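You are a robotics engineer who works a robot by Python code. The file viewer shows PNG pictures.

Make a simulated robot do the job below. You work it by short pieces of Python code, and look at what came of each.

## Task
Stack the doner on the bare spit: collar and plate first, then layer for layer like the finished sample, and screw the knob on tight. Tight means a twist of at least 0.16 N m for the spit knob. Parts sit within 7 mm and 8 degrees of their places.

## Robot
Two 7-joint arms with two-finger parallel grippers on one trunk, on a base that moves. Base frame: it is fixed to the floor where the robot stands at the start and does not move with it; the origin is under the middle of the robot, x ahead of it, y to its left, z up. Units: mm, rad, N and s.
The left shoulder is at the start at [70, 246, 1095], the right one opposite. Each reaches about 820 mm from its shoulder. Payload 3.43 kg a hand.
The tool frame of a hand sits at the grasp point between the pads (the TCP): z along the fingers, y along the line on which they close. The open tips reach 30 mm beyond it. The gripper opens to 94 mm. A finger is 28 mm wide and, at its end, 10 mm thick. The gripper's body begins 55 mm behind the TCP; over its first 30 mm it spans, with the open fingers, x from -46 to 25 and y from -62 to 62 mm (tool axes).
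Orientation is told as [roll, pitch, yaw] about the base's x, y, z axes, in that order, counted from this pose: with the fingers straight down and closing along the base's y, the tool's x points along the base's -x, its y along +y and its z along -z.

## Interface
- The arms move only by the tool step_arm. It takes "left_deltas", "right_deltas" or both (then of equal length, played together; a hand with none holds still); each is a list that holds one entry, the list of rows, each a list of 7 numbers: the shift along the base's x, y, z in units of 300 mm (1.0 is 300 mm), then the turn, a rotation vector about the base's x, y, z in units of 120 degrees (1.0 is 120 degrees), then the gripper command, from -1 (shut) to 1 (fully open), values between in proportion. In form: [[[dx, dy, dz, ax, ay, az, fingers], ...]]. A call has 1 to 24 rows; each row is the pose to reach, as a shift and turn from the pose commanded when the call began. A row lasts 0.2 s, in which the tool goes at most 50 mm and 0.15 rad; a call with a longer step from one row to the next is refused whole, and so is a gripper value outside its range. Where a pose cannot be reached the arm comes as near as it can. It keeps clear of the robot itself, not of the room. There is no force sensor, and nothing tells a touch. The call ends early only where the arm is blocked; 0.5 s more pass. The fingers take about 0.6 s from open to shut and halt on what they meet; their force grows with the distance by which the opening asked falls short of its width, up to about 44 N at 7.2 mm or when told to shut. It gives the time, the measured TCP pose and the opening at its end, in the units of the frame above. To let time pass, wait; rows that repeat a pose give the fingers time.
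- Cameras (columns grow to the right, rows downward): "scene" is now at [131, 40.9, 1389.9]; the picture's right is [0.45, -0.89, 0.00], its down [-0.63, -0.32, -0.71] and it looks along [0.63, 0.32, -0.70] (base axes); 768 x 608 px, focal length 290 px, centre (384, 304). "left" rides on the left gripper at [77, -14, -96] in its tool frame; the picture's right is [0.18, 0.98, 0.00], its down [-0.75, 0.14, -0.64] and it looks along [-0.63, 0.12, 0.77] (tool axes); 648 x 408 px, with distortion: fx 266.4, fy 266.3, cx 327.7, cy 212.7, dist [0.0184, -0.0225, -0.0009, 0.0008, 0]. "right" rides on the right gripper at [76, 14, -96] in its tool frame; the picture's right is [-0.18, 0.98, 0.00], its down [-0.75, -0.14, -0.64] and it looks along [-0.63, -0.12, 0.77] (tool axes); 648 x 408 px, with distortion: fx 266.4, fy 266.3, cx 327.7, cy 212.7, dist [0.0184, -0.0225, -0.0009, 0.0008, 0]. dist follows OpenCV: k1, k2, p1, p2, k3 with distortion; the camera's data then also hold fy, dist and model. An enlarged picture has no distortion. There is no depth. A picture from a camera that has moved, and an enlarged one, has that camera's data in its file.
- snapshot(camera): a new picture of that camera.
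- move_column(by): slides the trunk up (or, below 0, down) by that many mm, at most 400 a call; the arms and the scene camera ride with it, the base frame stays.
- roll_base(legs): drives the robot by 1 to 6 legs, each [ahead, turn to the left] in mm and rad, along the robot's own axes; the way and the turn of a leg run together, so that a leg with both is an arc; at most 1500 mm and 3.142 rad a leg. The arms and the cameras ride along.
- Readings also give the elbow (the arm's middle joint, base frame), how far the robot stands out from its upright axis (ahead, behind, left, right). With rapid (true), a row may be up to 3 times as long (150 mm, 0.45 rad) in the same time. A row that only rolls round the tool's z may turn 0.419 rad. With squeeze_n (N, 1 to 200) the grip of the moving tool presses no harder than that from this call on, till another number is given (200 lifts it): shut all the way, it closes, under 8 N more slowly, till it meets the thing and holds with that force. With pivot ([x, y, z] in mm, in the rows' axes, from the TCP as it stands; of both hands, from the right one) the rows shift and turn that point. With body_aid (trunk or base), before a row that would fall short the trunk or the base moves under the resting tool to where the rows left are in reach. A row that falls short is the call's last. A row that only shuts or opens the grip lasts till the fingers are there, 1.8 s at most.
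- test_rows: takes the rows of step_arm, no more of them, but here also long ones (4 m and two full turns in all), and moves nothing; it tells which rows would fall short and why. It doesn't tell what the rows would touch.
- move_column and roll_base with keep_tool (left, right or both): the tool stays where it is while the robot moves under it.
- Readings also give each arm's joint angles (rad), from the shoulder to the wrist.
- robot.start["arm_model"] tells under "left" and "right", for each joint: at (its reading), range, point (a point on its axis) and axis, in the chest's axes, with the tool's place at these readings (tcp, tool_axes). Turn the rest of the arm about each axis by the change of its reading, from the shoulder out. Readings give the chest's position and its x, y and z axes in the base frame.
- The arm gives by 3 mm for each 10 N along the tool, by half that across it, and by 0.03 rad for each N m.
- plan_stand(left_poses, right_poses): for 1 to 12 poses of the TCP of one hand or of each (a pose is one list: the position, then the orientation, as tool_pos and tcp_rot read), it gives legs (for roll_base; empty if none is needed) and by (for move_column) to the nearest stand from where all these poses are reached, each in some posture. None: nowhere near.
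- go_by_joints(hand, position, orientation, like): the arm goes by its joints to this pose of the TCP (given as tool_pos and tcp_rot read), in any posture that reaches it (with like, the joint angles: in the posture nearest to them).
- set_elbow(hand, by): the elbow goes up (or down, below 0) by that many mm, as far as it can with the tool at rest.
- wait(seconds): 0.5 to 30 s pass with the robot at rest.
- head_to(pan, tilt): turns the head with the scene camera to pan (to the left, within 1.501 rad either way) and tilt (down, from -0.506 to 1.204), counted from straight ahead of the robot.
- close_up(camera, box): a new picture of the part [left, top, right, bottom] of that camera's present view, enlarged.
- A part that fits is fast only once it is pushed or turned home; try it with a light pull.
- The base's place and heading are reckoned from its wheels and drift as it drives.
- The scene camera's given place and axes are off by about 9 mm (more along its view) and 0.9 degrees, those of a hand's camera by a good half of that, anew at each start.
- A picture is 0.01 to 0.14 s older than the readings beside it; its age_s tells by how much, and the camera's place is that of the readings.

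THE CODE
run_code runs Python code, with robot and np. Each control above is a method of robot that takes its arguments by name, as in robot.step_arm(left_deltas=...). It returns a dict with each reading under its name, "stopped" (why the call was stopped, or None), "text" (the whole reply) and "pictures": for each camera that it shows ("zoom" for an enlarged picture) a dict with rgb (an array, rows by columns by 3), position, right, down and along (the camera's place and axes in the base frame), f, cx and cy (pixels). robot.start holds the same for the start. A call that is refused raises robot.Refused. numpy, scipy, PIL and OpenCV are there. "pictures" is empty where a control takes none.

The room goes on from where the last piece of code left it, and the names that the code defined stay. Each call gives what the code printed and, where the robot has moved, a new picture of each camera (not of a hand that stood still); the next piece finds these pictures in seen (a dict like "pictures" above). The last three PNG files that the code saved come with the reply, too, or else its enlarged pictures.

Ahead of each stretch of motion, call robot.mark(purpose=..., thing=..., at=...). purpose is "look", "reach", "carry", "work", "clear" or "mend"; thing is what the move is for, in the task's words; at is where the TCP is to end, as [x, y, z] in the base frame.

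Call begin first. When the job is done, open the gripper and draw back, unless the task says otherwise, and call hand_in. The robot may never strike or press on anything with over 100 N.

Request:
begin()

```text
The code runs in /workdir/runs/start0.
time_s: 0.0
left_tool_pos: [334.4, 482.5, 1125.1]
left_tcp_rot: [0.0, 0.0, 0.0]
left_opening: 94.0
left_joint angles: [2.96, -0.188, -0.902, 1.878, 0.728, -1.559, -0.503]
left_elbow: [140.5, 214.8, 1377.6]
right_tool_pos: [526.2, -368.8, 1013.2]
right_tcp_rot: [0.0, 0.001, 0.0]
right_opening: 94.0
right_joint angles: [2.67, 0.175, -0.187, 1.567, 0.278, -1.272, 0.145]
right_elbow: [225.0, -302.0, 1334.2]
trunk travel left (down, up): [-675.0, 165.0]
robot x, y, heading: [1.4, -1.7, 0.005]
stands out: [574.0, 272.0, 543.0, 430.0]
chest position: [-0.5, 0.2, 1093.9]
chest axes: [[1.0, 0.0, -0.0001], [0.0, 1.0, 0.0], [0.0001, 0.0, 1.0]]
head pan, tilt: [0.468, 0.782]
at 0 s; pictures: scene, right, left
```

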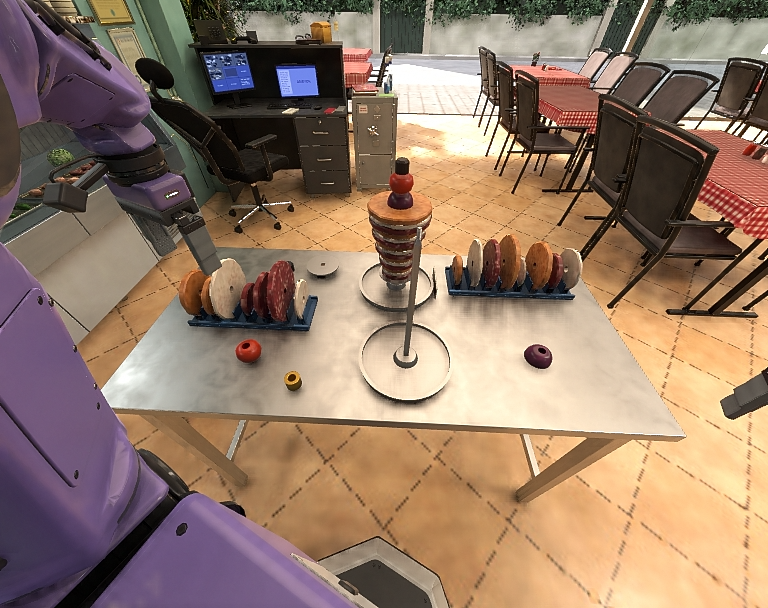

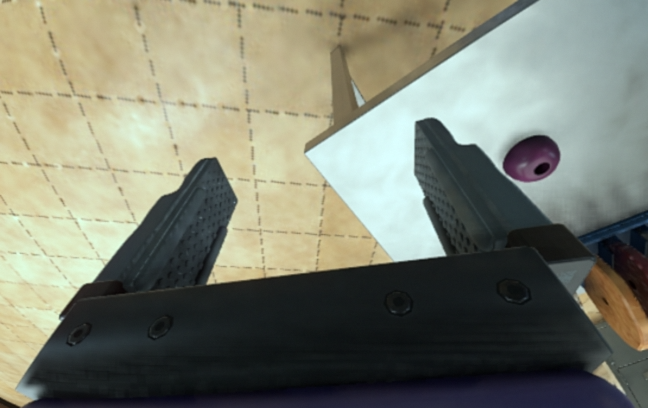

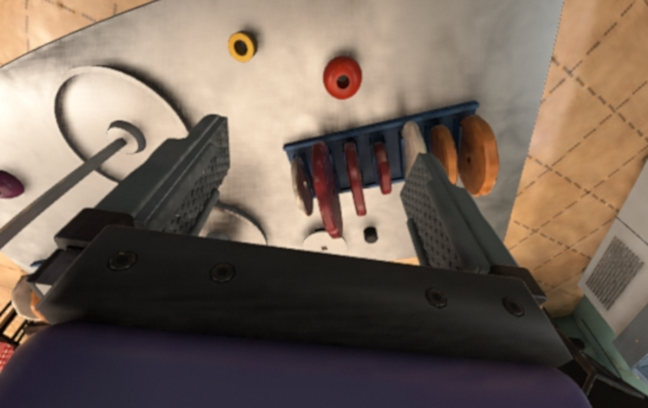

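```python
import json
print(robot.start.keys())
for k,v in robot.start.items():
    if k!='pictures': print(k, v)
for c,p in robot.start['pictures'].items():
    print(c,{k:v for k,v in p.items() if k!='rgb'})
from PIL import Image
def zoom(cam,box,name):
    r=robot.close_up(camera=cam,box=box)
    p=r['pictures']['zoom']
    Image.fromarray(p['rgb']).save(name)
    print(name,p['rgb'].shape,{k:v for k,v in p.items() if k!='rgb'})
    return p
z1=zoom('scene',[340,145,468,320],'z1.png')
z2=zoom('scene',[170,235,345,345],'z2.png')
z3=zoom('scene',[435,220,595,320],'z3.png')
```

```text
dict_keys(['stopped', 'text', 'time_s', 'left_tool_pos', 'left_tcp_rot', 'left_opening', 'left_joint angles', 'left_elbow', 'right_tool_pos', 'right_tcp_rot', 'right_opening', 'right_joint angles', 'right_elbow', 'trunk travel left (down, up)', 'robot x, y, heading', 'stands out', 'chest position', 'chest axes', 'head pan, tilt', 'pictures', 'arm_model'])
stopped None
text time_s: 0.0
left_tool_pos: [334.4, 482.5, 1125.1]
left_tcp_rot: [0.0, 0.0, 0.0]
left_opening: 94.0
left_joint angles: [2.96, -0.188, -0.902, 1.878, 0.728, -1.559, -0.503]
left_elbow: [140.5, 214.8, 1377.6]
right_tool_pos: [526.2, -368.8, 1013.2]
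right_tcp_rot: [0.0, 0.001, 0.0]
right_opening: 94.0
right_joint angles: [2.67, 0.175, -0.187, 1.567, 0.278, -1.272, 0.145]
right_elbow: [225.0, -302.0, 1334.2]
trunk travel left (down, up): [-675.0, 165.0]
robot x, y, heading: [1.4, -1.7, 0.005]
stands out: [574.0, 272.0, 543.0, 430.0]
chest position: [-0.5, 0.2, 1093.9]
chest axes: [[1.0, 0.0, -0.0001], [0.0, 1.0, 0.0], [0.0001, 0.0, 1.0]]
head pan, tilt: [0.468, 0.782]
time_s 0.0
left_tool_pos [334.4, 482.5, 1125.1]
left_tcp_rot [0.0, 0.0, 0.0]
left_opening 94.0
left_joint angles [2.96, -0.188, -0.902, 1.878, 0.728, -1.559, -0.503]
left_elbow [140.5, 214.8, 1377.6]
right_tool_pos [526.2, -368.8, 1013.2]
right_tcp_rot [0.0, 0.001, 0.0]
right_opening 94.0
right_joint angles [2.67, 0.175, -0.187, 1.567, 0.278, -1.272, 0.145]
right_elbow [225.0, -302.0, 1334.2]
trunk travel left (down, up) [-675.0, 165.0]
robot x, y, heading [1.4, -1.7, 0.005]
stands out [574.0, 272.0, 543.0, 430.0]
chest position [-0.5, 0.2, 1093.9]
chest axes [[1.0, 0.0, -0.0001], [0.0, 1.0, 0.0], [0.0001, 0.0, 1.0]]
head pan, tilt [0.468, 0.782]
arm_model {'left': {'at': [2.96008, -0.18902, -0.90321, 1.8771, 0.72728, -1.55788, -0.50318], 'range': [[-1.15192, 2.96706], [-0.40143, 2.56563], [-2.56563, 2.56563], [0.03491, 2.51327], [-2.86234, 2.86234], [-2.86234, 2.86234], [-3.00197, 3.00197]], 'point': [[69.9, 177.1, 0.1], [69.9, 246.3, 0.1], [85.3, 230.0, 84.0], [140.0, 214.8, 280.8], [209.9, 301.1, 280.6], [335.5, 481.3, 221.6], [335.6, 481.3, 166.6]], 'axis': [[0.0, -1.0, 0.0], [-0.9836, 0.0, 0.1804], [-0.1772, 0.1879, -0.9661], [-0.7514, 0.6081, 0.2561], [-0.5525, -0.7921, 0.2595], [0.4173, -0.7587, 0.5002], [-0.0004, -0.0001, 1.0]], 'slides': [False, False, False, False, False, False, False], 'tcp': [335.6, 481.3, 31.6], 'tool_axes': [[-1.0, 0.0002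, -0.0004], [0.0002, 1.0, 0.0001], [0.0004, 0.0001, -1.0]]}, 'right': {'at': [2.67123, 0.17383, -0.18658, 1.56661, 0.27733, -1.27235, 0.14434], 'range': [[-1.15192, 2.96706], [-0.40143, 2.56563], [-2.56563, 2.56563], [0.03491, 2.51327], [-2.86234, 2.86234], [-2.86234, 2.86234], [-3.00197, 3.00197]], 'point': [[69.9, -177.1, 0.1], [69.9, -246.3, 0.1], [108.6, -261.3, 76.3], [224.7, -301.8, 240.2], [330.2, -326.5, 216.0], [526.5, -368.2, 109.0], [526.5, -368.2, 54.0]], 'axis': [[0.0, -1.0, 0.0], [0.8914, 0.0, -0.4532], [0.4464, -0.1729, 0.878], [0.2424, 0.9678, 0.0674], [0.8633, -0.1834, -0.4703], [0.1249, -0.857, -0.5], [0.0004, -0.0002, -1.0]], 'slides': [False, False, False, False, False, False, False], 'tcp': [526.6, -368.3, -81.0], 'tool_axes': [[-1.0, -0.0002, -0.0004], [-0.0002, 1.0, -0.0001], [0.0004, -0.0002, -1.0]]}}
scene {'position': array([ 131. ,   40.9, 1389.9]), 'right': array([ 0.4515, -0.8923,  0.    ]), 'down': array([-0.6283, -0.3179, -0.71  ]), 'along': array([ 0.6335,  0.3206, -0.7042]), 'f': 290.5, 'cx': 384.0, 'cy': 304.0, 'age_s': 0.048}
right {'position': array([ 450.4, -354.7, 1110.7]), 'right': array([ 1.847e-01,  9.828e-01, -9.000e-04]), 'down': array([ 0.7531, -0.1409,  0.6426]), 'along': array([ 0.6314, -0.1194, -0.7662]), 'f': 266.4, 'cx': 327.7, 'cy': 212.7, 'fy': 266.3, 'dist': array([ 0.0184, -0.0225, -0.0009,  0.0008,  0.    ]), 'model': 'radial', 'age_s': 0.044}
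left {'position': array([ 258.4,  466. , 1223.4]), 'right': array([-1.832e-01,  9.830e-01,  7.000e-04]), 'down': array([0.7537, 0.14  , 0.6421]), 'along': array([ 0.6312,  0.1182, -0.7666]), 'f': 266.4, 'cx': 327.7, 'cy': 212.7, 'fy': 266.3, 'dist': array([ 0.0184, -0.0225, -0.0009,  0.0008,  0.    ]), 'model': 'radial', 'age_s': 0.035}
z1.png (608, 768, 3) {'position': array([ 131. ,   40.9, 1389.9]), 'right': array([ 0.4515, -0.8923,  0.    ]), 'down': array([-0.6283, -0.3179, -0.71  ]), 'along': array([ 0.6335,  0.3206, -0.7042]), 'f': 1009.3, 'cx': 314.5, 'cy': 552.4, 'age_s': 0.048}
z2.png (608, 768, 3) {'position': array([ 131. ,   40.9, 1389.9]), 'right': array([ 0.4515, -0.8923,  0.    ]), 'down': array([-0.6283, -0.3179, -0.71  ]), 'along': array([ 0.6335,  0.3206, -0.7042]), 'f': 1274.9, 'cx': 939.2, 'cy': 365.4, 'age_s': 0.048}
z3.png (608, 768, 3) {'position': array([ 131. ,   40.9, 1389.9]), 'right': array([ 0.4515, -0.8923,  0.    ]), 'down': array([-0.6283, -0.3179, -0.71  ]), 'along': array([ 0.6335,  0.3206, -0.7042]), 'f': 1394.4, 'cx': -244.8, 'cy': 467.2, 'age_s': 0.048}
at 0 s; pictures: z1.png, z2.png, z3.png
```

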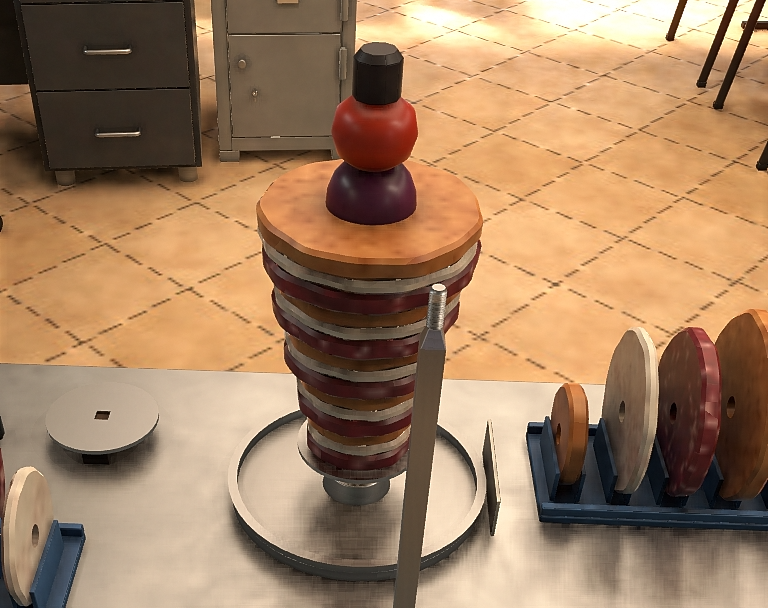

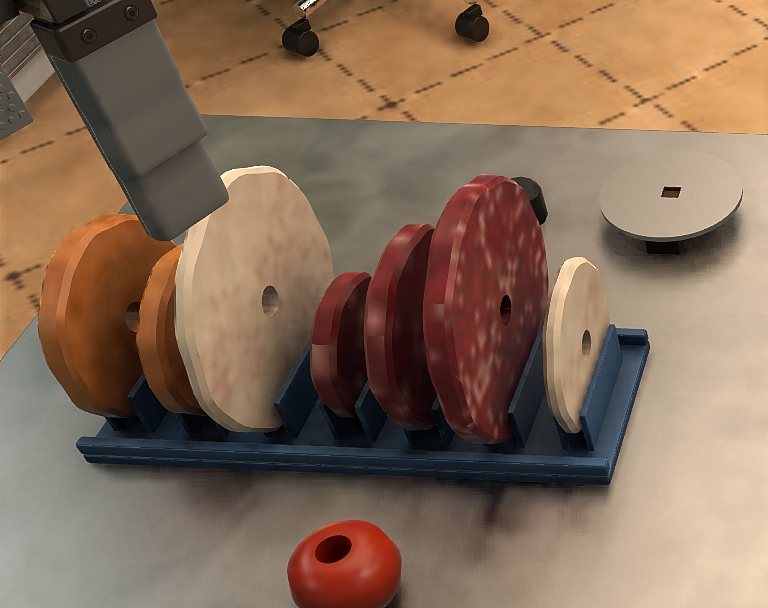

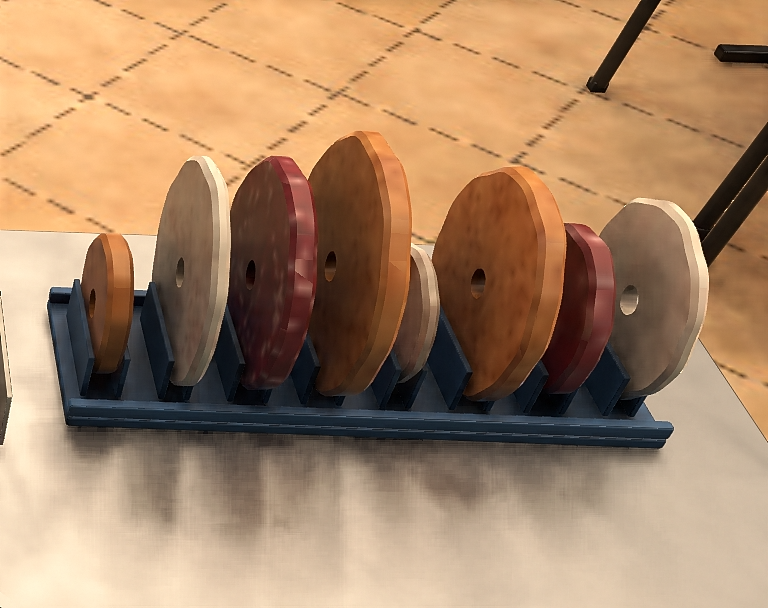

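```python
z4=zoom('scene',[358,205,442,295],'z4.png')
z5=zoom('scene',[220,325,330,405],'z5.png')
z6=zoom('scene',[345,300,465,410],'z6.png')
```

```text
z4.png (608, 768, 3) {'position': array([ 131. ,   40.9, 1389.9]), 'right': array([ 0.4515, -0.8923,  0.    ]), 'down': array([-0.6283, -0.3179, -0.71  ]), 'along': array([ 0.6335,  0.3206, -0.7042]), 'f': 1962.5, 'cx': 275.9, 'cy': 668.8, 'age_s': 0.048}
z5.png (608, 768, 3) {'position': array([ 131. ,   40.9, 1389.9]), 'right': array([ 0.4515, -0.8923,  0.    ]), 'down': array([-0.6283, -0.3179, -0.71  ]), 'along': array([ 0.6335,  0.3206, -0.7042]), 'f': 2028.3, 'cx': 1145.0, 'cy': -121.9, 'age_s': 0.048}
z6.png (608, 768, 3) {'position': array([ 131. ,   40.9, 1389.9]), 'right': array([ 0.4515, -0.8923,  0.    ]), 'down': array([-0.6283, -0.3179, -0.71  ]), 'along': array([ 0.6335,  0.3206, -0.7042]), 'f': 1605.7, 'cx': 267.9, 'cy': 22.1, 'age_s': 0.048}
at 0 s; pictures: z4.png, z5.png, z6.png
```

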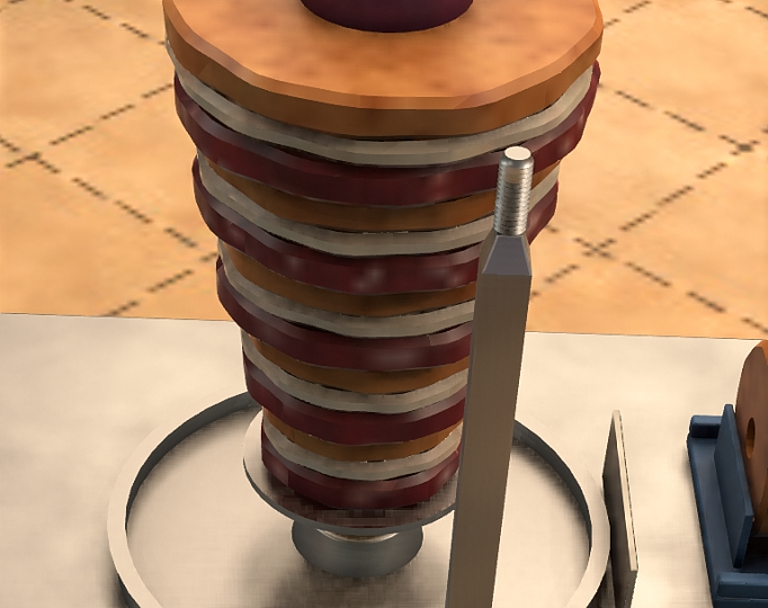

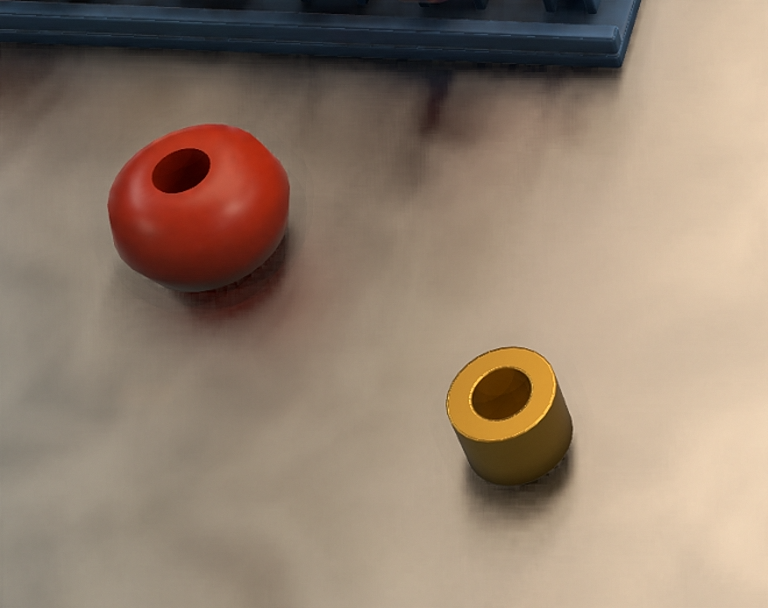

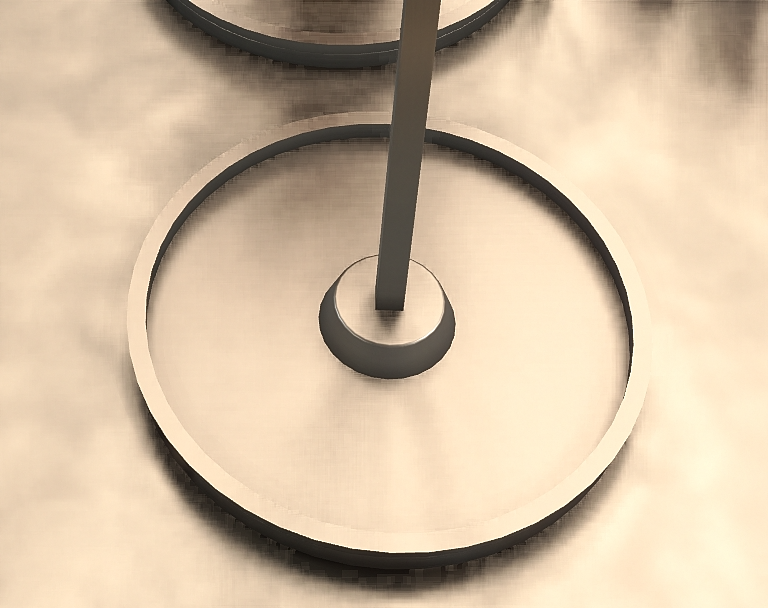

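```python
import cv2
np.set_printoptions(precision=2,suppress=True,linewidth=150)
def ray(p,u,v):
    if 'dist' in p and p.get('dist') is not None and np.any(p['dist']):
        K=np.array([[p['f'],0,p['cx']],[0,p.get('fy',p['f']),p['cy']],[0,0,1]])
        x,y=cv2.undistortPoints(np.array([[[u,v]]],float),K,np.array(p['dist']))[0,0]
    else:
        x,y=(u-p['cx'])/p['f'],(v-p['cy'])/p['f']
    d=x*np.array(p['right'])+y*np.array(p['down'])+np.array(p['along'])
    return np.array(p['position'],float),d/np.linalg.norm(d)
def tri(*rs):
    A=np.zeros((3,3));b=np.zeros(3)
    for o,d in rs:
        M=np.eye(3)-np.outer(d,d);A+=M;b+=M@o
    x=np.linalg.solve(A,b)
    return x,[float(np.linalg.norm(np.cross(x-o,d)).round(1)) for o,d in rs]
def onz(p,u,v,z):
    o,d=ray(p,u,v);return o+d*(z-o[2])/d[2]
S0=robot.start['pictures']['scene'];L0=robot.start['pictures']['left'];R0=robot.start['pictures']['right']
print('tomato hole',tri(ray(z5,181,170),ray(L0,342,82)))
print('collar top',tri(ray(z5,501,393),ray(L0,240,47)))
print('spit foot',tri(ray(z6,390,300),ray(L0,126,138)))
print('onion',tri(ray(S0,541,350),ray(R0,542,168)))
print('table corner',tri(ray(S0,686,436),ray(R0,305,152)))
print('plate',tri(ray(z2,671,192),ray(L0,324,247)))
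z7=zoom('left',[200,10,400,110],'z7.png')
z8=zoom('left',[270,90,510,260],'z8.png')
z9=zoom('scene',[275,240,355,300],'z9.png')
```

```text
tomato hole (array([345.11, 500.03, 860.26]), [1.6, 1.6])
collar top (array([335.48, 368.58, 836.26]), [2.4, 2.4])
spit foot (array([507.84, 177.28, 817.53]), [8.4, 8.4])
onion (array([ 683.26, -110.77,  805.2 ]), [3.5, 3.5])
table corner (array([ 623.36, -417.56,  765.  ]), [4.7, 4.7])
plate (array([686.28, 537.05, 835.95]), [9.5, 9.5])
z7.png (411, 648, 3) {'position': array([ 258.4,  466. , 1223.4]), 'right': array([-0.18,  0.98,  0.  ]), 'down': array([0.75, 0.14, 0.64]), 'along': array([ 0.63,  0.12, -0.77]), 'f': 864.4, 'cx': 414.4, 'cy': 699.5, 'age_s': 0.035}
z8.png (411, 648, 3) {'position': array([ 258.4,  466. , 1223.4]), 'right': array([-0.18,  0.98,  0.  ]), 'down': array([0.75, 0.14, 0.64]), 'along': array([ 0.63,  0.12, -0.77]), 'f': 645.3, 'cx': 174.1, 'cy': 295.8, 'age_s': 0.035}
z9.png (608, 768, 3) {'position': array([ 131. ,   40.9, 1389.9]), 'right': array([ 0.45, -0.89,  0.  ]), 'down': array([-0.63, -0.32, -0.71]), 'along': array([ 0.63,  0.32, -0.7 ]), 'f': 2788.9, 'cx': 1046.4, 'cy': 630.4, 'age_s': 0.048}
at 0 s; pictures: z7.png, z8.png, z9.png
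```

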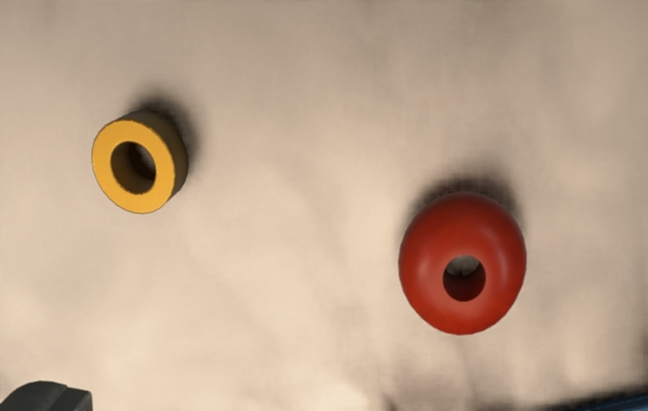

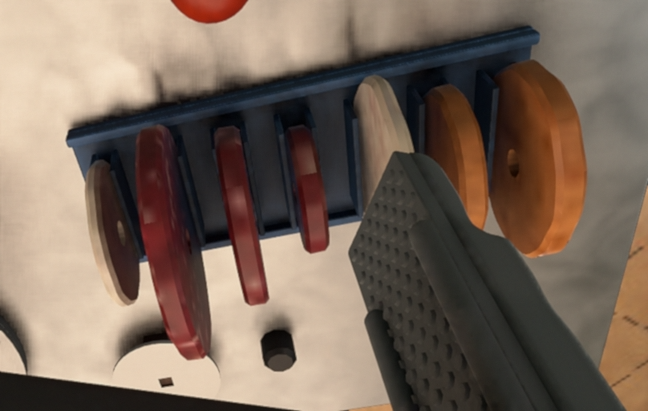

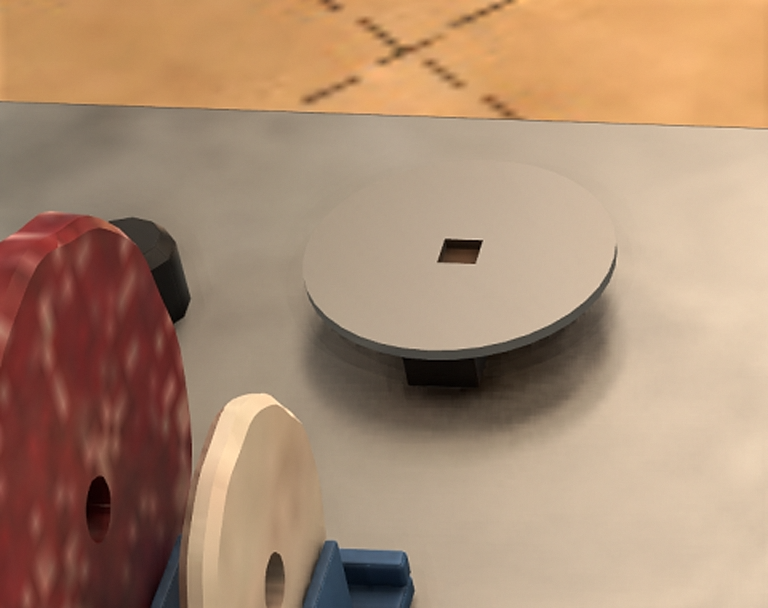

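```python
for zt in (780,800):
    print('zt',zt)
    for n,uv in dict(nl=(103,408),nr=(686,436),fr=(570,257),fl=(216,247),spit=(405,361),sample=(397,288),lrackNL=(188,326),lrackNR=(309,331),lrackFR=(317,299),rrackNL=(448,295),rrackNR=(573,298),rrackFL=(445,270),tom=(249,355),col=(294,385),oni=(538,358),plate=(321,275)).items():
        print(n,onz(S0,*uv,zt))
print('base front',onz(S0,378,537,250),onz(S0,378,537,150))
za=zoom('scene',[30,130,240,296],'za.png')
zb=zoom('scene',[688,355,768,425],'zb.png')
zc=zoom('scene',[280,500,480,608],'zc.png')
```

```text
zt 780
nl [113.07 721.77 780.  ]
nr [ 616.5  -405.45  780.  ]
fr [1190.99 -165.34  780.  ]
fl [ 666.17 1011.54  780.  ]
spit [523.51 180.97 780.  ]
sample [762.19 314.33 780.  ]
lrackNL [357.34 763.93 780.  ]
lrackNR [494.11 453.81 780.  ]
lrackFR [607.11 509.68 780.  ]
rrackNL [803.69 160.58 780.  ]
rrackNR [ 962.64 -183.2   780.  ]
rrackFL [918.38 208.27 780.  ]
tom [361.6  540.87 780.  ]
col [346.27 384.6  780.  ]
oni [ 682.46 -113.38  780.  ]
plate [707.18 566.56 780.  ]
zt 800
nl [113.66 699.45 800.  ]
nr [ 600.58 -390.82  800.  ]
fr [1156.23 -158.58  800.  ]
fl [648.62 979.71 800.  ]
spit [510.64 176.38 800.  ]
sample [741.49 305.37 800.  ]
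lrackNL [349.92 740.22 800.  ]
lrackNR [482.2  440.27 800.  ]
lrackFR [591.49 494.31 800.  ]
rrackNL [781.63 156.65 800.  ]
rrackNR [ 935.36 -175.86  800.  ]
rrackFL [892.56 202.78 800.  ]
tom [354.03 524.48 800.  ]
col [339.21 373.33 800.  ]
oni [ 664.38 -108.32  800.  ]
plate [688.28 549.32 800.  ]
base front [238.61 116.13 250.  ] [248.05 122.72 150.  ]
za.png (608, 768, 3) {'position': array([ 131. ,   40.9, 1389.9]), 'right': array([ 0.45, -0.89,  0.  ]), 'down': array([-0.63, -0.32, -0.71]), 'along': array([ 0.63,  0.32, -0.7 ]), 'f': 1062.4, 'cx': 1294.6, 'cy': 636.8, 'age_s': 0.048}
zb.png (608, 768, 3) {'position': array([ 131. ,   40.9, 1389.9]), 'right': array([ 0.45, -0.89,  0.  ]), 'down': array([-0.63, -0.32, -0.71]), 'along': array([ 0.63,  0.32, -0.7 ]), 'f': 2523.3, 'cx': -2567.3, 'cy': -443.0, 'age_s': 0.048}
zc.png (608, 768, 3) {'position': array([ 131. ,   40.9, 1389.9]), 'right': array([ 0.45, -0.89,  0.  ]), 'down': array([-0.63, -0.32, -0.71]), 'along': array([ 0.63,  0.32, -0.7 ]), 'f': 1115.5, 'cx': 399.4, 'cy': -559.4, 'age_s': 0.048}
at 0 s; pictures: za.png, zb.png, zc.png
```

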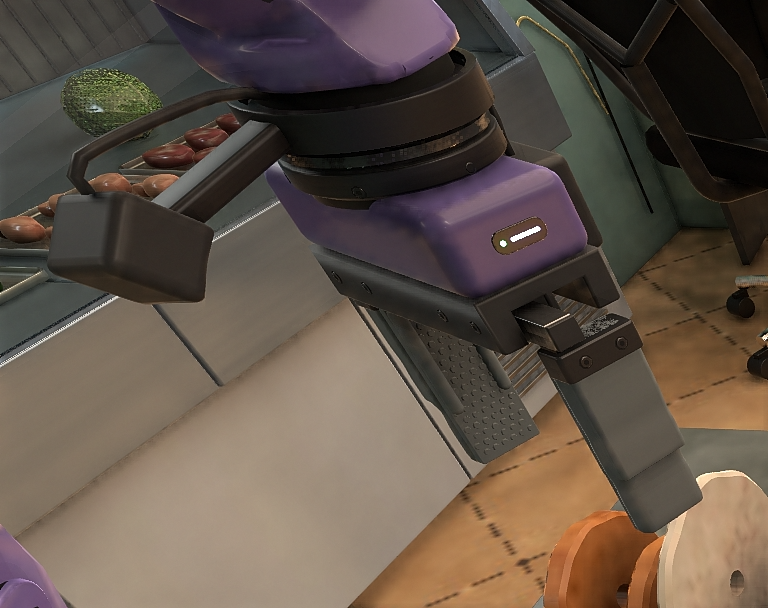

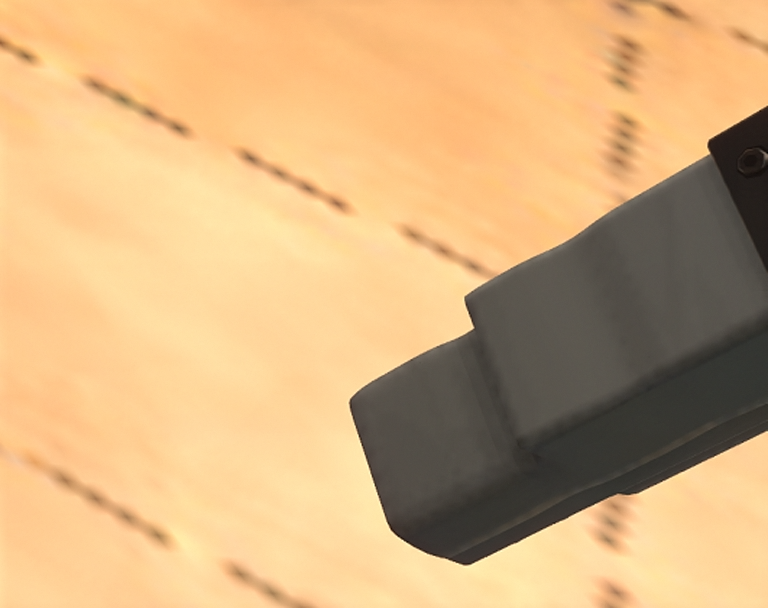

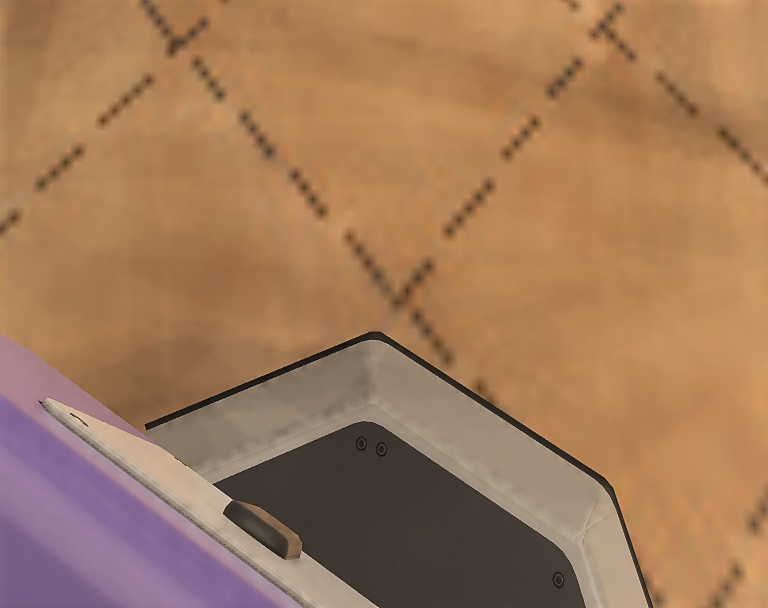

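```python
from scipy.spatial.transform import Rotation as Rot
from scipy.optimize import least_squares
from PIL import ImageDraw
R0T=np.diag([-1.,1,-1])
def rpy2R(r): return Rot.from_euler('xyz',r).as_matrix()@R0T
def R2rpy(R): return Rot.from_matrix(R@R0T).as_euler('xyz')
def proj(p,X):
    X=np.atleast_2d(X)-np.array(p['position'])
    x=X@np.array(p['right'])/(X@np.array(p['along']));y=X@np.array(p['down'])/(X@np.array(p['along']))
    if p.get('dist') is not None and np.any(p['dist']):
        k1,k2,p1,p2,k3=p['dist'];r2=x*x+y*y;f=1+k1*r2+k2*r2*r2+k3*r2**3
        x,y=x*f+2*p1*x*y+p2*(r2+2*x*x),y*f+p1*(r2+2*y*y)+2*p2*x*y
    return np.c_[p['cx']+p['f']*x,p['cy']+p.get('fy',p['f'])*y]
def boxedges(x,y,z):
    P=[(a,b,c) for a in x for b in y for c in z]
    return [np.array([P[i],P[j]],float) for i in range(8) for j in range(i+1,8) if sum(np.array(P[i])!=np.array(P[j]))==1]
def fingers(op):
    return boxedges((-14,14),(op/2,op/2+10),(0,30))+boxedges((-14,14),(-op/2-10,-op/2),(0,30))
def overlay(p,lines,name,col=(0,255,0),sc=1):
    im=Image.fromarray(p['rgb'])
    if sc!=1: im=im.resize((im.width*sc,im.height*sc),Image.LANCZOS)
    d=ImageDraw.Draw(im)
    for L in lines:
        uv=proj(p,L)*sc
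        d.line([tuple(q) for q in uv],fill=col,width=1)
    im.save(name);return im
st=robot.start
def toolpose(r,h): return np.array(r[h+'_tool_pos'],float),rpy2R(r[h+'_tcp_rot'])
pl,Rl=toolpose(st,'left');pr,Rr=toolpose(st,'right')
overlay(za,[L@Rl.T+pl for L in fingers(94)],'o1.png')
overlay(zb,[L@Rr.T+pr for L in fingers(94)],'o2.png')
a=overlay(L0,[L@Rl.T+pl for L in fingers(94)],'o3.png',sc=2);b=overlay(R0,[L@Rr.T+pr for L in fingers(94)],'o3.png',sc=2)
im=Image.new('RGB',(1296,1100));im.paste(a.crop((0,100,1296,650)),(0,0));im.paste(b.crop((0,100,1296,650)),(0,550));im.save('o3.png')
o,d=ray(z4,517,153)
for s in (400,450,470,480,490,500): print(o+d*s)
```

```text
[ 459.12  154.05 1191.06]
[ 500.13  168.19 1166.2 ]
[ 516.54  173.85 1156.26]
[ 524.74  176.68 1151.29]
[ 532.94  179.51 1146.32]
[ 541.14  182.34 1141.35]
at 0 s; pictures: o1.png, o2.png, o3.png
```

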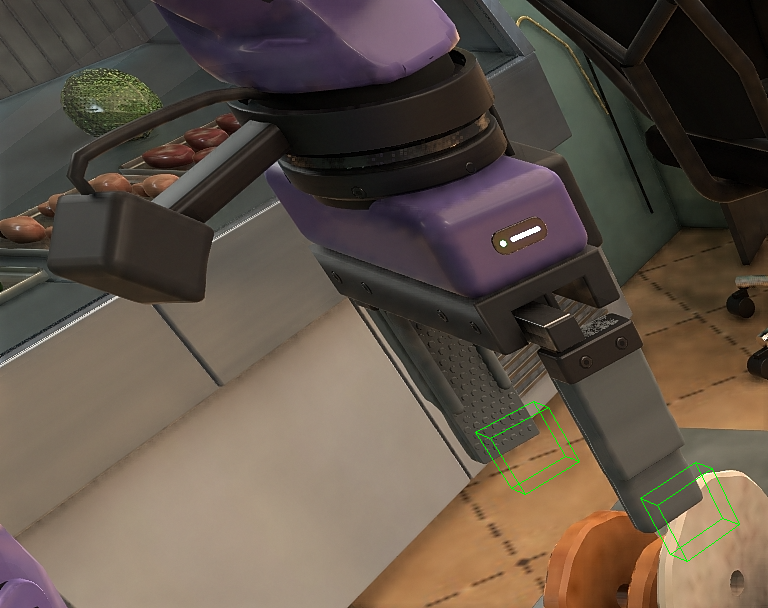

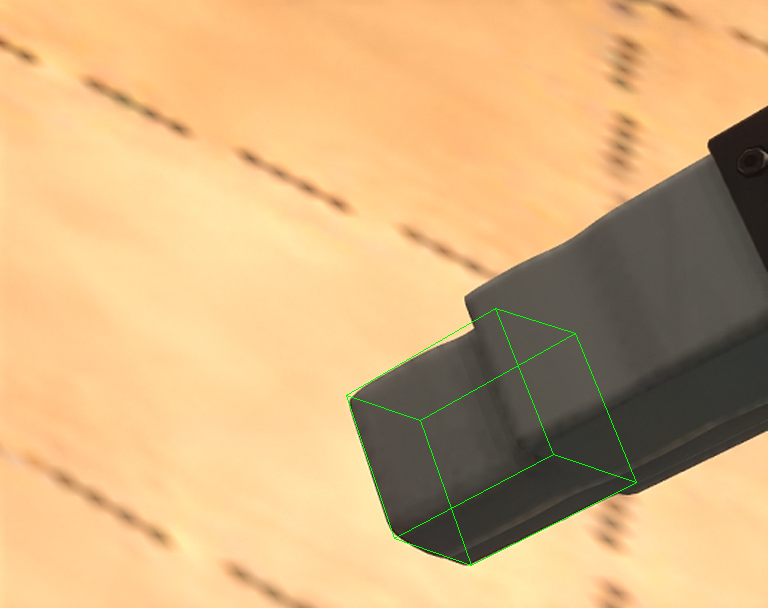

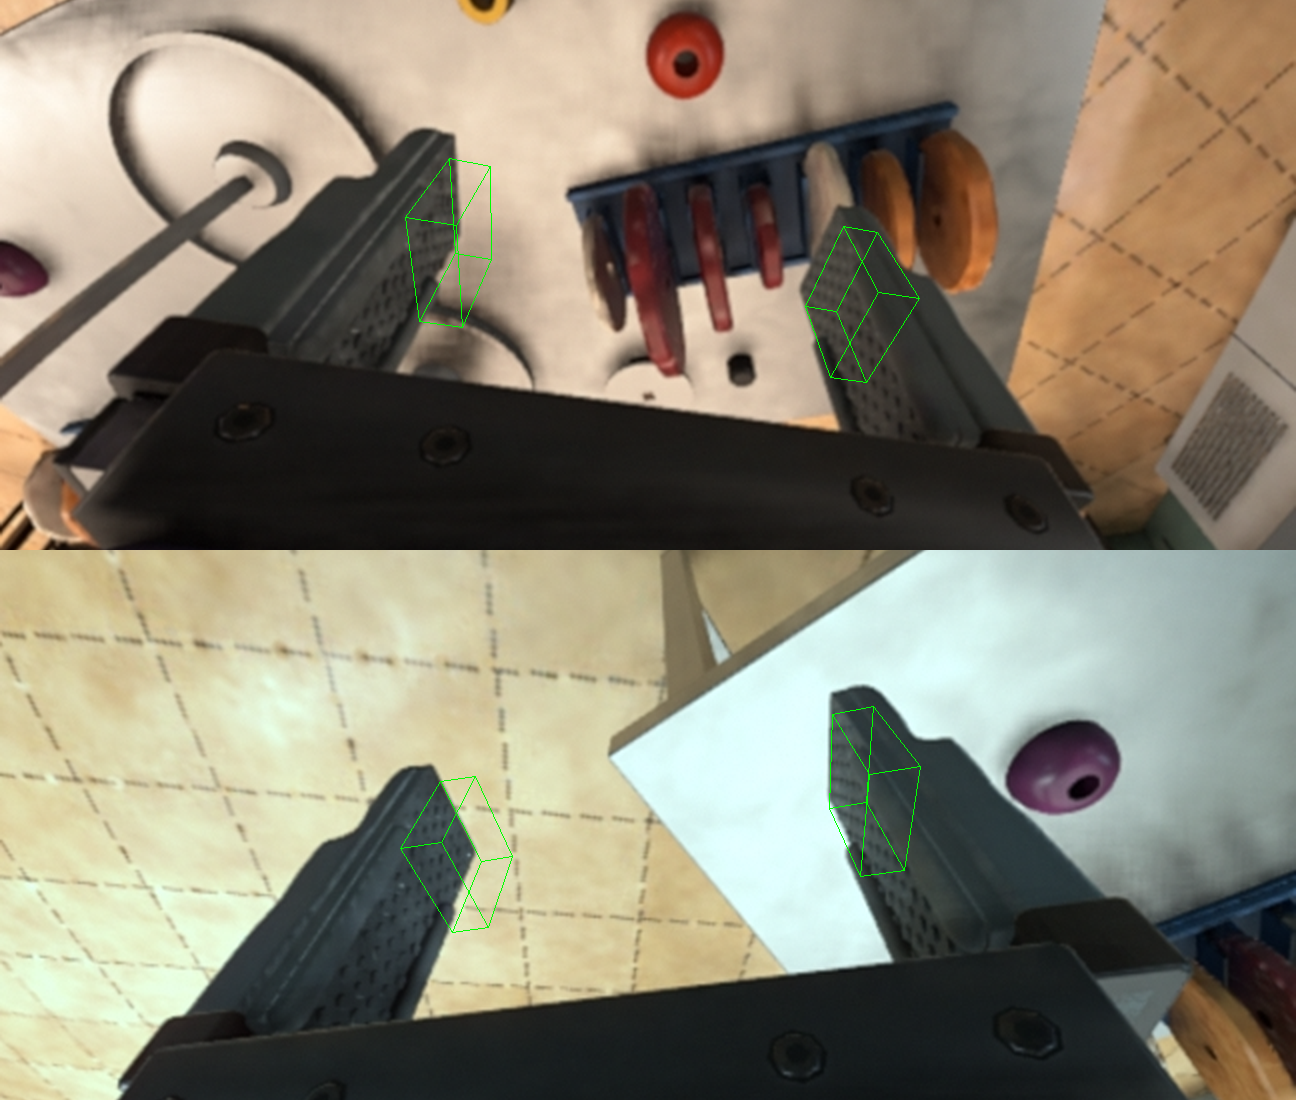

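```python
AM=st['arm_model']
def rotm(a,t):
    K=np.array([[0,-a[2],a[1]],[a[2],0,-a[0]],[-a[1],a[0],0]]);return np.eye(3)+np.sin(t)*K+(1-np.cos(t))*K@K
MOD={}
for h in AM:
    m=AM[h];ax=np.array(m['axis']);ax/=np.linalg.norm(ax,axis=1)[:,None]
    U,_,V=np.linalg.svd(np.array(m['tool_axes']).T)
    MOD[h]=dict(at=np.array(m['at']),rg=np.array(m['range']),pt=np.array(m['point']),ax=ax,tcp=np.array(m['tcp']),R=U@V)
def fk(h,q,full=False):
    m=MOD[h];R=np.eye(3);t=np.zeros(3);P=[];A=[]
    for i in range(7):
        P.append(R@m['pt'][i]+t);A.append(R@m['ax'][i])
        Ri=rotm(m['ax'][i],q[i]-m['at'][i]);t=t+R@(m['pt'][i]-Ri@m['pt'][i]);R=R@Ri
    p=R@m['tcp']+t;Rt=R@m['R']
    return (p,Rt,np.array(P),np.array(A)) if full else (p,Rt)
def jac(p,P,A): return np.vstack([np.cross(A,p-P).T/300,A.T])
def ik(h,pd,Rd,q0,it=60,qpref=None):
    q=np.array(q0,float);rg=MOD[h]['rg']
    for k in range(it):
        p,R,P,A=fk(h,q,True)
        e=np.r_[(pd-p)/300,Rot.from_matrix(Rd@R.T).as_rotvec()]
        if np.linalg.norm(e)<2e-4 and (qpref is None or k>15): break
        J=jac(p,P,A);w=np.ones(7)
        for _ in range(3):
            Jw=J*w;dq=w*(Jw.T@np.linalg.solve(Jw@Jw.T+1e-4*np.eye(6),e))
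            bad=((q+dq<rg[:,0])&(dq<0))|((q+dq>rg[:,1])&(dq>0))
            if not (bad&(w>0)).any(): break
            w[bad]=0
        n=np.abs(dq).max()
        if n>0.4: dq*=0.4/n
        q=np.clip(q+dq,rg[:,0],rg[:,1])
    p,R=fk(h,q);return q,np.linalg.norm(pd-p),np.linalg.norm(Rot.from_matrix(Rd@R.T).as_rotvec())
def toolR(az,el,roll=0):
    # fingers point to azimuth az, el below the horizontal; roll 0: camera on top
    az,el,roll=np.radians([az,el,roll])
    z=np.array([np.cos(el)*np.cos(az),np.cos(el)*np.sin(az),-np.sin(el)])
    x=np.array([np.sin(el)*np.cos(az),np.sin(el)*np.sin(az),np.cos(el)])
    y=np.cross(z,x);return np.c_[x,y,z]@rotm([0,0,1],roll)
print(toolR(0,90,0),toolR(0,90,180),toolR(0,0,90))
rng=np.random.default_rng(0)
def allik(h,p,R,n=40):
    out=[];rg=MOD[h]['rg']
    for i in range(n):
        q,e,er=ik(h,p,R,rng.uniform(rg[:,0],rg[:,1]))
        if e<0.5 and er<0.005: out.append((q,fk(h,q,True)[2][3]))
    return out
print(fk('left',np.zeros(7),True)); print(fk('right',np.zeros(7),True))
print('knob',tri(ray(z8,280,358),ray(z9,128,240)))
print('plate',tri(ray(z8,166,382),ray(z9,460,251)))
zd=zoom('scene',[304,256,342,286],'zd.png')
ze=zoom('left',[295,215,395,265],'ze.png')
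```

```text
[[ 1.  0.  0.]
 [ 0. -1.  0.]
 [ 0.  0. -1.]] [[-1. -0.  0.]
 [-0.  1.  0.]
 [-0. -0. -1.]] [[ 0.  0.  1.]
 [-1. -0.  0.]
 [ 0. -1.  0.]]
(array([  70.  ,  246.28, -813.89]), array([[-1.,  0., -0.],
       [ 0.,  1., -0.],
       [ 0., -0., -1.]]), array([[  69.9 ,  177.1 ,    0.1 ],
       [  69.9 ,  246.3 ,    0.1 ],
       [  69.9 ,  246.32,  -86.75],
       [  40.3 ,  246.37, -289.42],
       [  69.94,  246.28, -396.45],
       [  70.  ,  246.35, -623.89],
       [  70.06,  246.3 , -678.89]]), array([[ 0.  , -1.  ,  0.  ],
       [ 1.  ,  0.  ,  0.  ],
       [-0.  , -0.  ,  1.  ],
       [-0.  ,  1.  , -0.  ],
       [-0.  , -0.  ,  1.  ],
       [ 0.  , -0.87,  0.5 ],
       [ 0.  ,  0.  ,  1.  ]]))
(array([  69.84, -246.32, -813.81]), array([[-1., -0., -0.],
       [-0.,  1.,  0.],
       [ 0.,  0., -1.]]), array([[  69.9 , -177.1 ,    0.1 ],
       [  69.9 , -246.3 ,    0.1 ],
       [  69.94, -246.29,  -86.67],
       [  40.21, -246.3 , -289.4 ],
       [  69.88, -246.26, -396.38],
       [  69.82, -246.26, -623.81],
       [  69.8 , -246.24, -678.81]]), array([[ 0.  , -1.  ,  0.  ],
       [-1.  ,  0.  , -0.  ],
       [-0.  ,  0.  , -1.  ],
       [-0.  ,  1.  ,  0.  ],
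       [-0.  ,  0.  , -1.  ],
       [ 0.  , -0.87, -0.5 ],
       [-0.  , -0.  , -1.  ]]))
knob (array([632.42, 625.71, 846.31]), [9.7, 9.7])
plate (array([689.04, 538.52, 835.17]), [8.2, 8.2])
zd.png (608, 768, 3) {'position': array([ 131. ,   40.9, 1389.9]), 'right': array([ 0.45, -0.89,  0.  ]), 'down': array([-0.63, -0.32, -0.71]), 'along': array([ 0.63,  0.32, -0.7 ]), 'f': 4648.1, 'cx': 1360.0, 'cy': 832.0, 'age_s': 0.048}
ze.png (411, 648, 3) {'position': array([ 258.4,  466. , 1223.4]), 'right': array([-0.18,  0.98,  0.  ]), 'down': array([0.75, 0.14, 0.64]), 'along': array([ 0.63,  0.12, -0.77]), 'f': 1729.9, 'cx': 212.0, 'cy': 28.1, 'age_s': 0.035}
at 0 s; pictures: zd.png, ze.png
```

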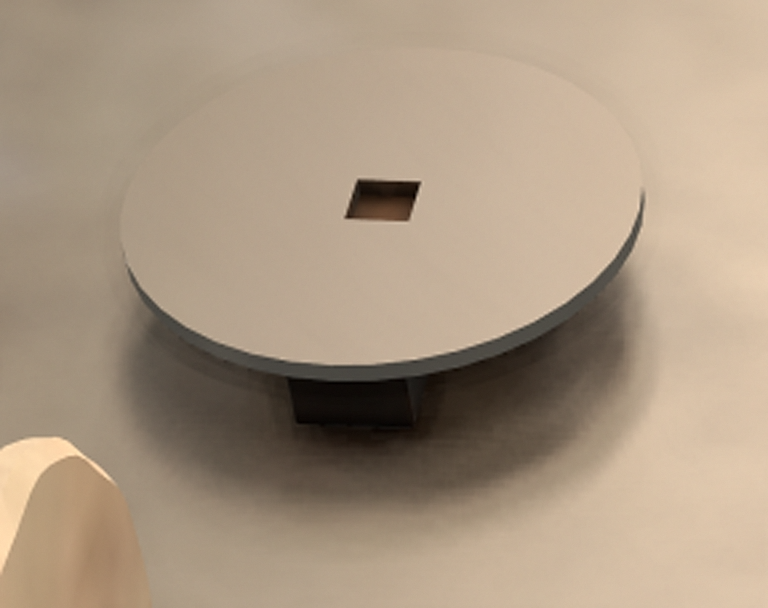

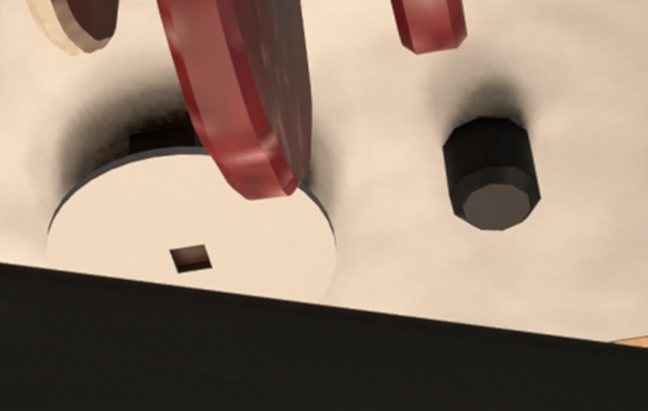

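```python
def tR(az,el,roll): return toolR(az,el,roll)
def chk(h,name,P,az,el,roll,stand,n=30):
    p=np.array(P,float)-np.array(stand)
    s=allik(h,p,tR(az,el,roll),n)
    rg=MOD[h]['rg']
    if not s: print(h,name,'NONE');return
    s=[(q,e+stand,min((q-rg[:,0]).min(),(rg[:,1]-q).min())) for q,e in s]
    s=[x for x in s if x[1][2]>950]
    if not s: print(h,name,'only low elbow');return
    s.sort(key=lambda x:-x[2])
    print(h,name,len(s),'best margin %.2f'%s[0][2],s[0][0],'elbow',s[0][1].round())
import time
t=time.time()
for stand in ([110,-40,1094],[160,-40,1094]):
    print(stand)
    chk('left','collar',[462,202,812],-40,30,0,stand)
    chk('left','collar top',[538,-47,1180],-40,30,0,stand)
    chk('left','collar low',[538,-47,835],-40,30,0,stand)
    chk('left','plate',[805,198,840],20,12,90,stand)
    chk('left','slice pick',[640,240,890],0,45,0,stand)
    chk('left','slice pick far',[640,500,890],0,45,0,stand)
    for az in (-50,-70):
        d=np.array([np.cos(np.radians(az)),np.sin(np.radians(az)),0])*55
        chk('left','thread top %d'%az,np.array([538,-47,1180])-d,az,0,90,stand)
        chk('left','thread low %d'%az,np.array([538,-47,880])-d,az,0,90,stand)
    chk('left','knob',[835,320,815],0,90,180,stand)
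    chk('left','screw',[538,-47,1165],0,90,180,stand)
    chk('right','slice far',[800,-520,890],0,45,0,stand)
print(time.time()-t)
r=robot.test_rows(left_deltas=[[[0.1,0,0,0,0,0,1],[2,0,0,0,0,0,1]]]);print(r)
```

```text
[110, -40, 1094]
left collar 7 best margin 0.04 [ 1.57  1.9   0.77  2.47 -2.78 -0.08 -2.55] elbow [ 106.  487. 1073.]
left collar top 6 best margin 0.28 [2.6  0.73 1.22 2.23 1.3  0.83 0.86] elbow [ 309.  378. 1290.]
left collar low NONE
left plate 6 best margin 0.97 [ 1.5   0.57  1.05  1.47 -0.4   1.43  0.12] elbow [ 436.  340. 1060.]
left slice pick 9 best margin 0.30 [ 2.58  0.6   0.12  2.21 -2.48 -0.59 -0.87] elbow [ 333.  367. 1283.]
left slice pick far 6 best margin 0.75 [ 1.46  1.68  1.48  1.76  1.26  0.68 -0.03] elbow [ 177.  497. 1092.]
left thread top -50 NONE
left thread low -50 2 best margin 0.17 [ 1.3   1.01  1.02  2.34  2.19 -0.88 -2.28] elbow [ 345.  438. 1032.]
left thread top -70 4 best margin 0.13 [ 1.67  1.25  1.78  2.39 -0.95 -0.22  1.31] elbow [ 297.  472. 1112.]
left thread low -70 6 best margin 0.35 [ 2.06  0.31  0.21  2.16  2.22 -1.51 -1.29] elbow [ 439.  290. 1198.]
left knob NONE
left screw 3 best margin 0.46 [ 2.09  0.25  1.71  1.43 -0.18 -2.4   2.21] elbow [ 428.  249. 1240.]
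right slice far 9 best margin 1.02 [1.95 1.   0.75 1.24 1.69 0.47 0.07] elbow [ 350. -518. 1139.]
[160, -40, 1094]
left collar NONE
left collar top 4 best margin 0.16 [-0.37  2.4  -1.94  2.36  1.37  0.83  0.97] elbow [ 324.  381. 1307.]
left collar low 1 best margin 0.01 [ 2.09  0.08  0.58  2.39 -2.85 -1.31 -0.29] elbow [ 494.  215. 1216.]
left plate 3 best margin 0.82 [ 1.22  0.75  1.39  1.69 -0.66  1.56 -0.13] elbow [ 446.  383. 1010.]
left slice pick 6 best margin 0.12 [ 2.7   0.68  0.03  2.39 -2.52 -0.69 -0.84] elbow [ 354.  388. 1285.]
left slice pick far 9 best margin 0.60 [ 1.49  1.85  1.44  1.92  1.26  0.68 -0.05] elbow [ 177.  493. 1094.]
left thread top -50 NONE
left thread low -50 only low elbow
left thread top -70 NONE
left thread low -70 4 best margin 0.21 [ 1.31  1.16  1.05  2.3   1.31 -0.54 -1.65] elbow [ 361.  461. 1044.]
left knob 5 best margin 0.40 [ 1.64  0.28  0.39  0.44 -0.   -1.47  0.32] elbow [ 513.  275. 1087.]
left screw 1 best margin 0.21 [ 1.93  0.25  1.95  1.61 -0.05 -2.66  2.63] elbow [ 495.  251. 1206.]
right slice far 8 best margin 0.89 [1.32 1.29 1.68 1.49 1.08 0.78 0.12] elbow [ 335. -557. 1071.]
25.449506521224976
{'stopped': None, 'text': 'left hand would fall short: row 2 (row 2: the arm is stretched; short by 326.0 mm and 0.0 rad; no clear posture reaches the last pose from here; it does with the base 450.0 mm ahead and 0.0 to the left; with body_aid the robot looks for a place from which the rows are in reach)', 'left hand would fall short': 'row 2 (row 2: the arm is stretched; short by 326.0 mm and 0.0 rad; no clear posture reaches the last pose from here; it does with the base 450.0 mm ahead and 0.0 to the left; with body_aid the robot looks for a place from which the rows are in reach)', 'pictures': {}}
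at 0 s; pictures: scene
```

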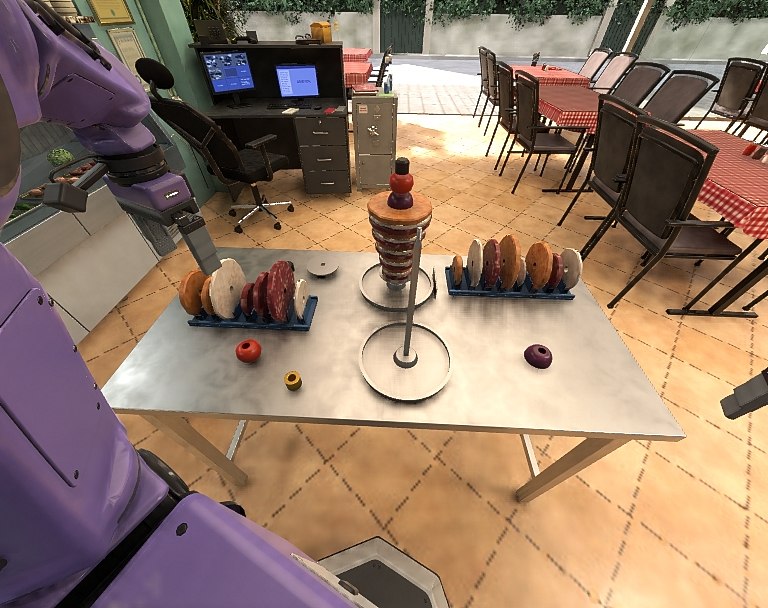

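```python
zf=zoom('scene',[0,0,240,230],'zf.png')
zg=zoom('left',[100,95,270,265],'zg.png')
zh=zoom('left',[370,135,560,325],'zh.png')
ql=np.array(st['left_joint angles']);p,R,P,A=fk('left',ql,True)
ch=np.array(st['chest position'])
print(p+ch,pl)
W=P[5]+ch
lines=[np.array([P[3]+ch,P[4]+ch,W,p+ch]),np.array([W-60*A[5],W+60*A[5]])]
for zz,rr in ((-105,42),(-135,42),(-190,50)):
    lines.append(np.array([[rr*np.cos(t),rr*np.sin(t),zz] for t in np.linspace(0,6.283,40)])@Rl.T+pl)
lines+=[L@Rl.T+pl for L in boxedges((-46,25),(-62,62),(-85,-55))]
overlay(zf,lines,'zf.png')
```

```text
zf.png (608, 768, 3) {'position': array([ 131. ,   40.9, 1389.9]), 'right': array([ 0.45, -0.89,  0.  ]), 'down': array([-0.63, -0.32, -0.71]), 'along': array([ 0.63,  0.32, -0.7 ]), 'f': 768.0, 'cx': 1015.1, 'cy': 803.6, 'age_s': 0.048}
zg.png (411, 648, 3) {'position': array([ 258.4,  466. , 1223.4]), 'right': array([-0.18,  0.98,  0.  ]), 'down': array([0.75, 0.14, 0.64]), 'along': array([ 0.63,  0.12, -0.77]), 'f': 641.7, 'cx': 668.5, 'cy': 283.9, 'age_s': 0.035}
zh.png (411, 648, 3) {'position': array([ 258.4,  466. , 1223.4]), 'right': array([-0.18,  0.98,  0.  ]), 'down': array([0.75, 0.14, 0.64]), 'along': array([ 0.63,  0.12, -0.77]), 'f': 574.6, 'cx': 27.6, 'cy': 167.2, 'age_s': 0.035}
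[ 335.09  480.99 1124.85] [ 334.4  482.5 1125.1]
at 0 s; pictures: zg.png, zh.png, zf.png
```

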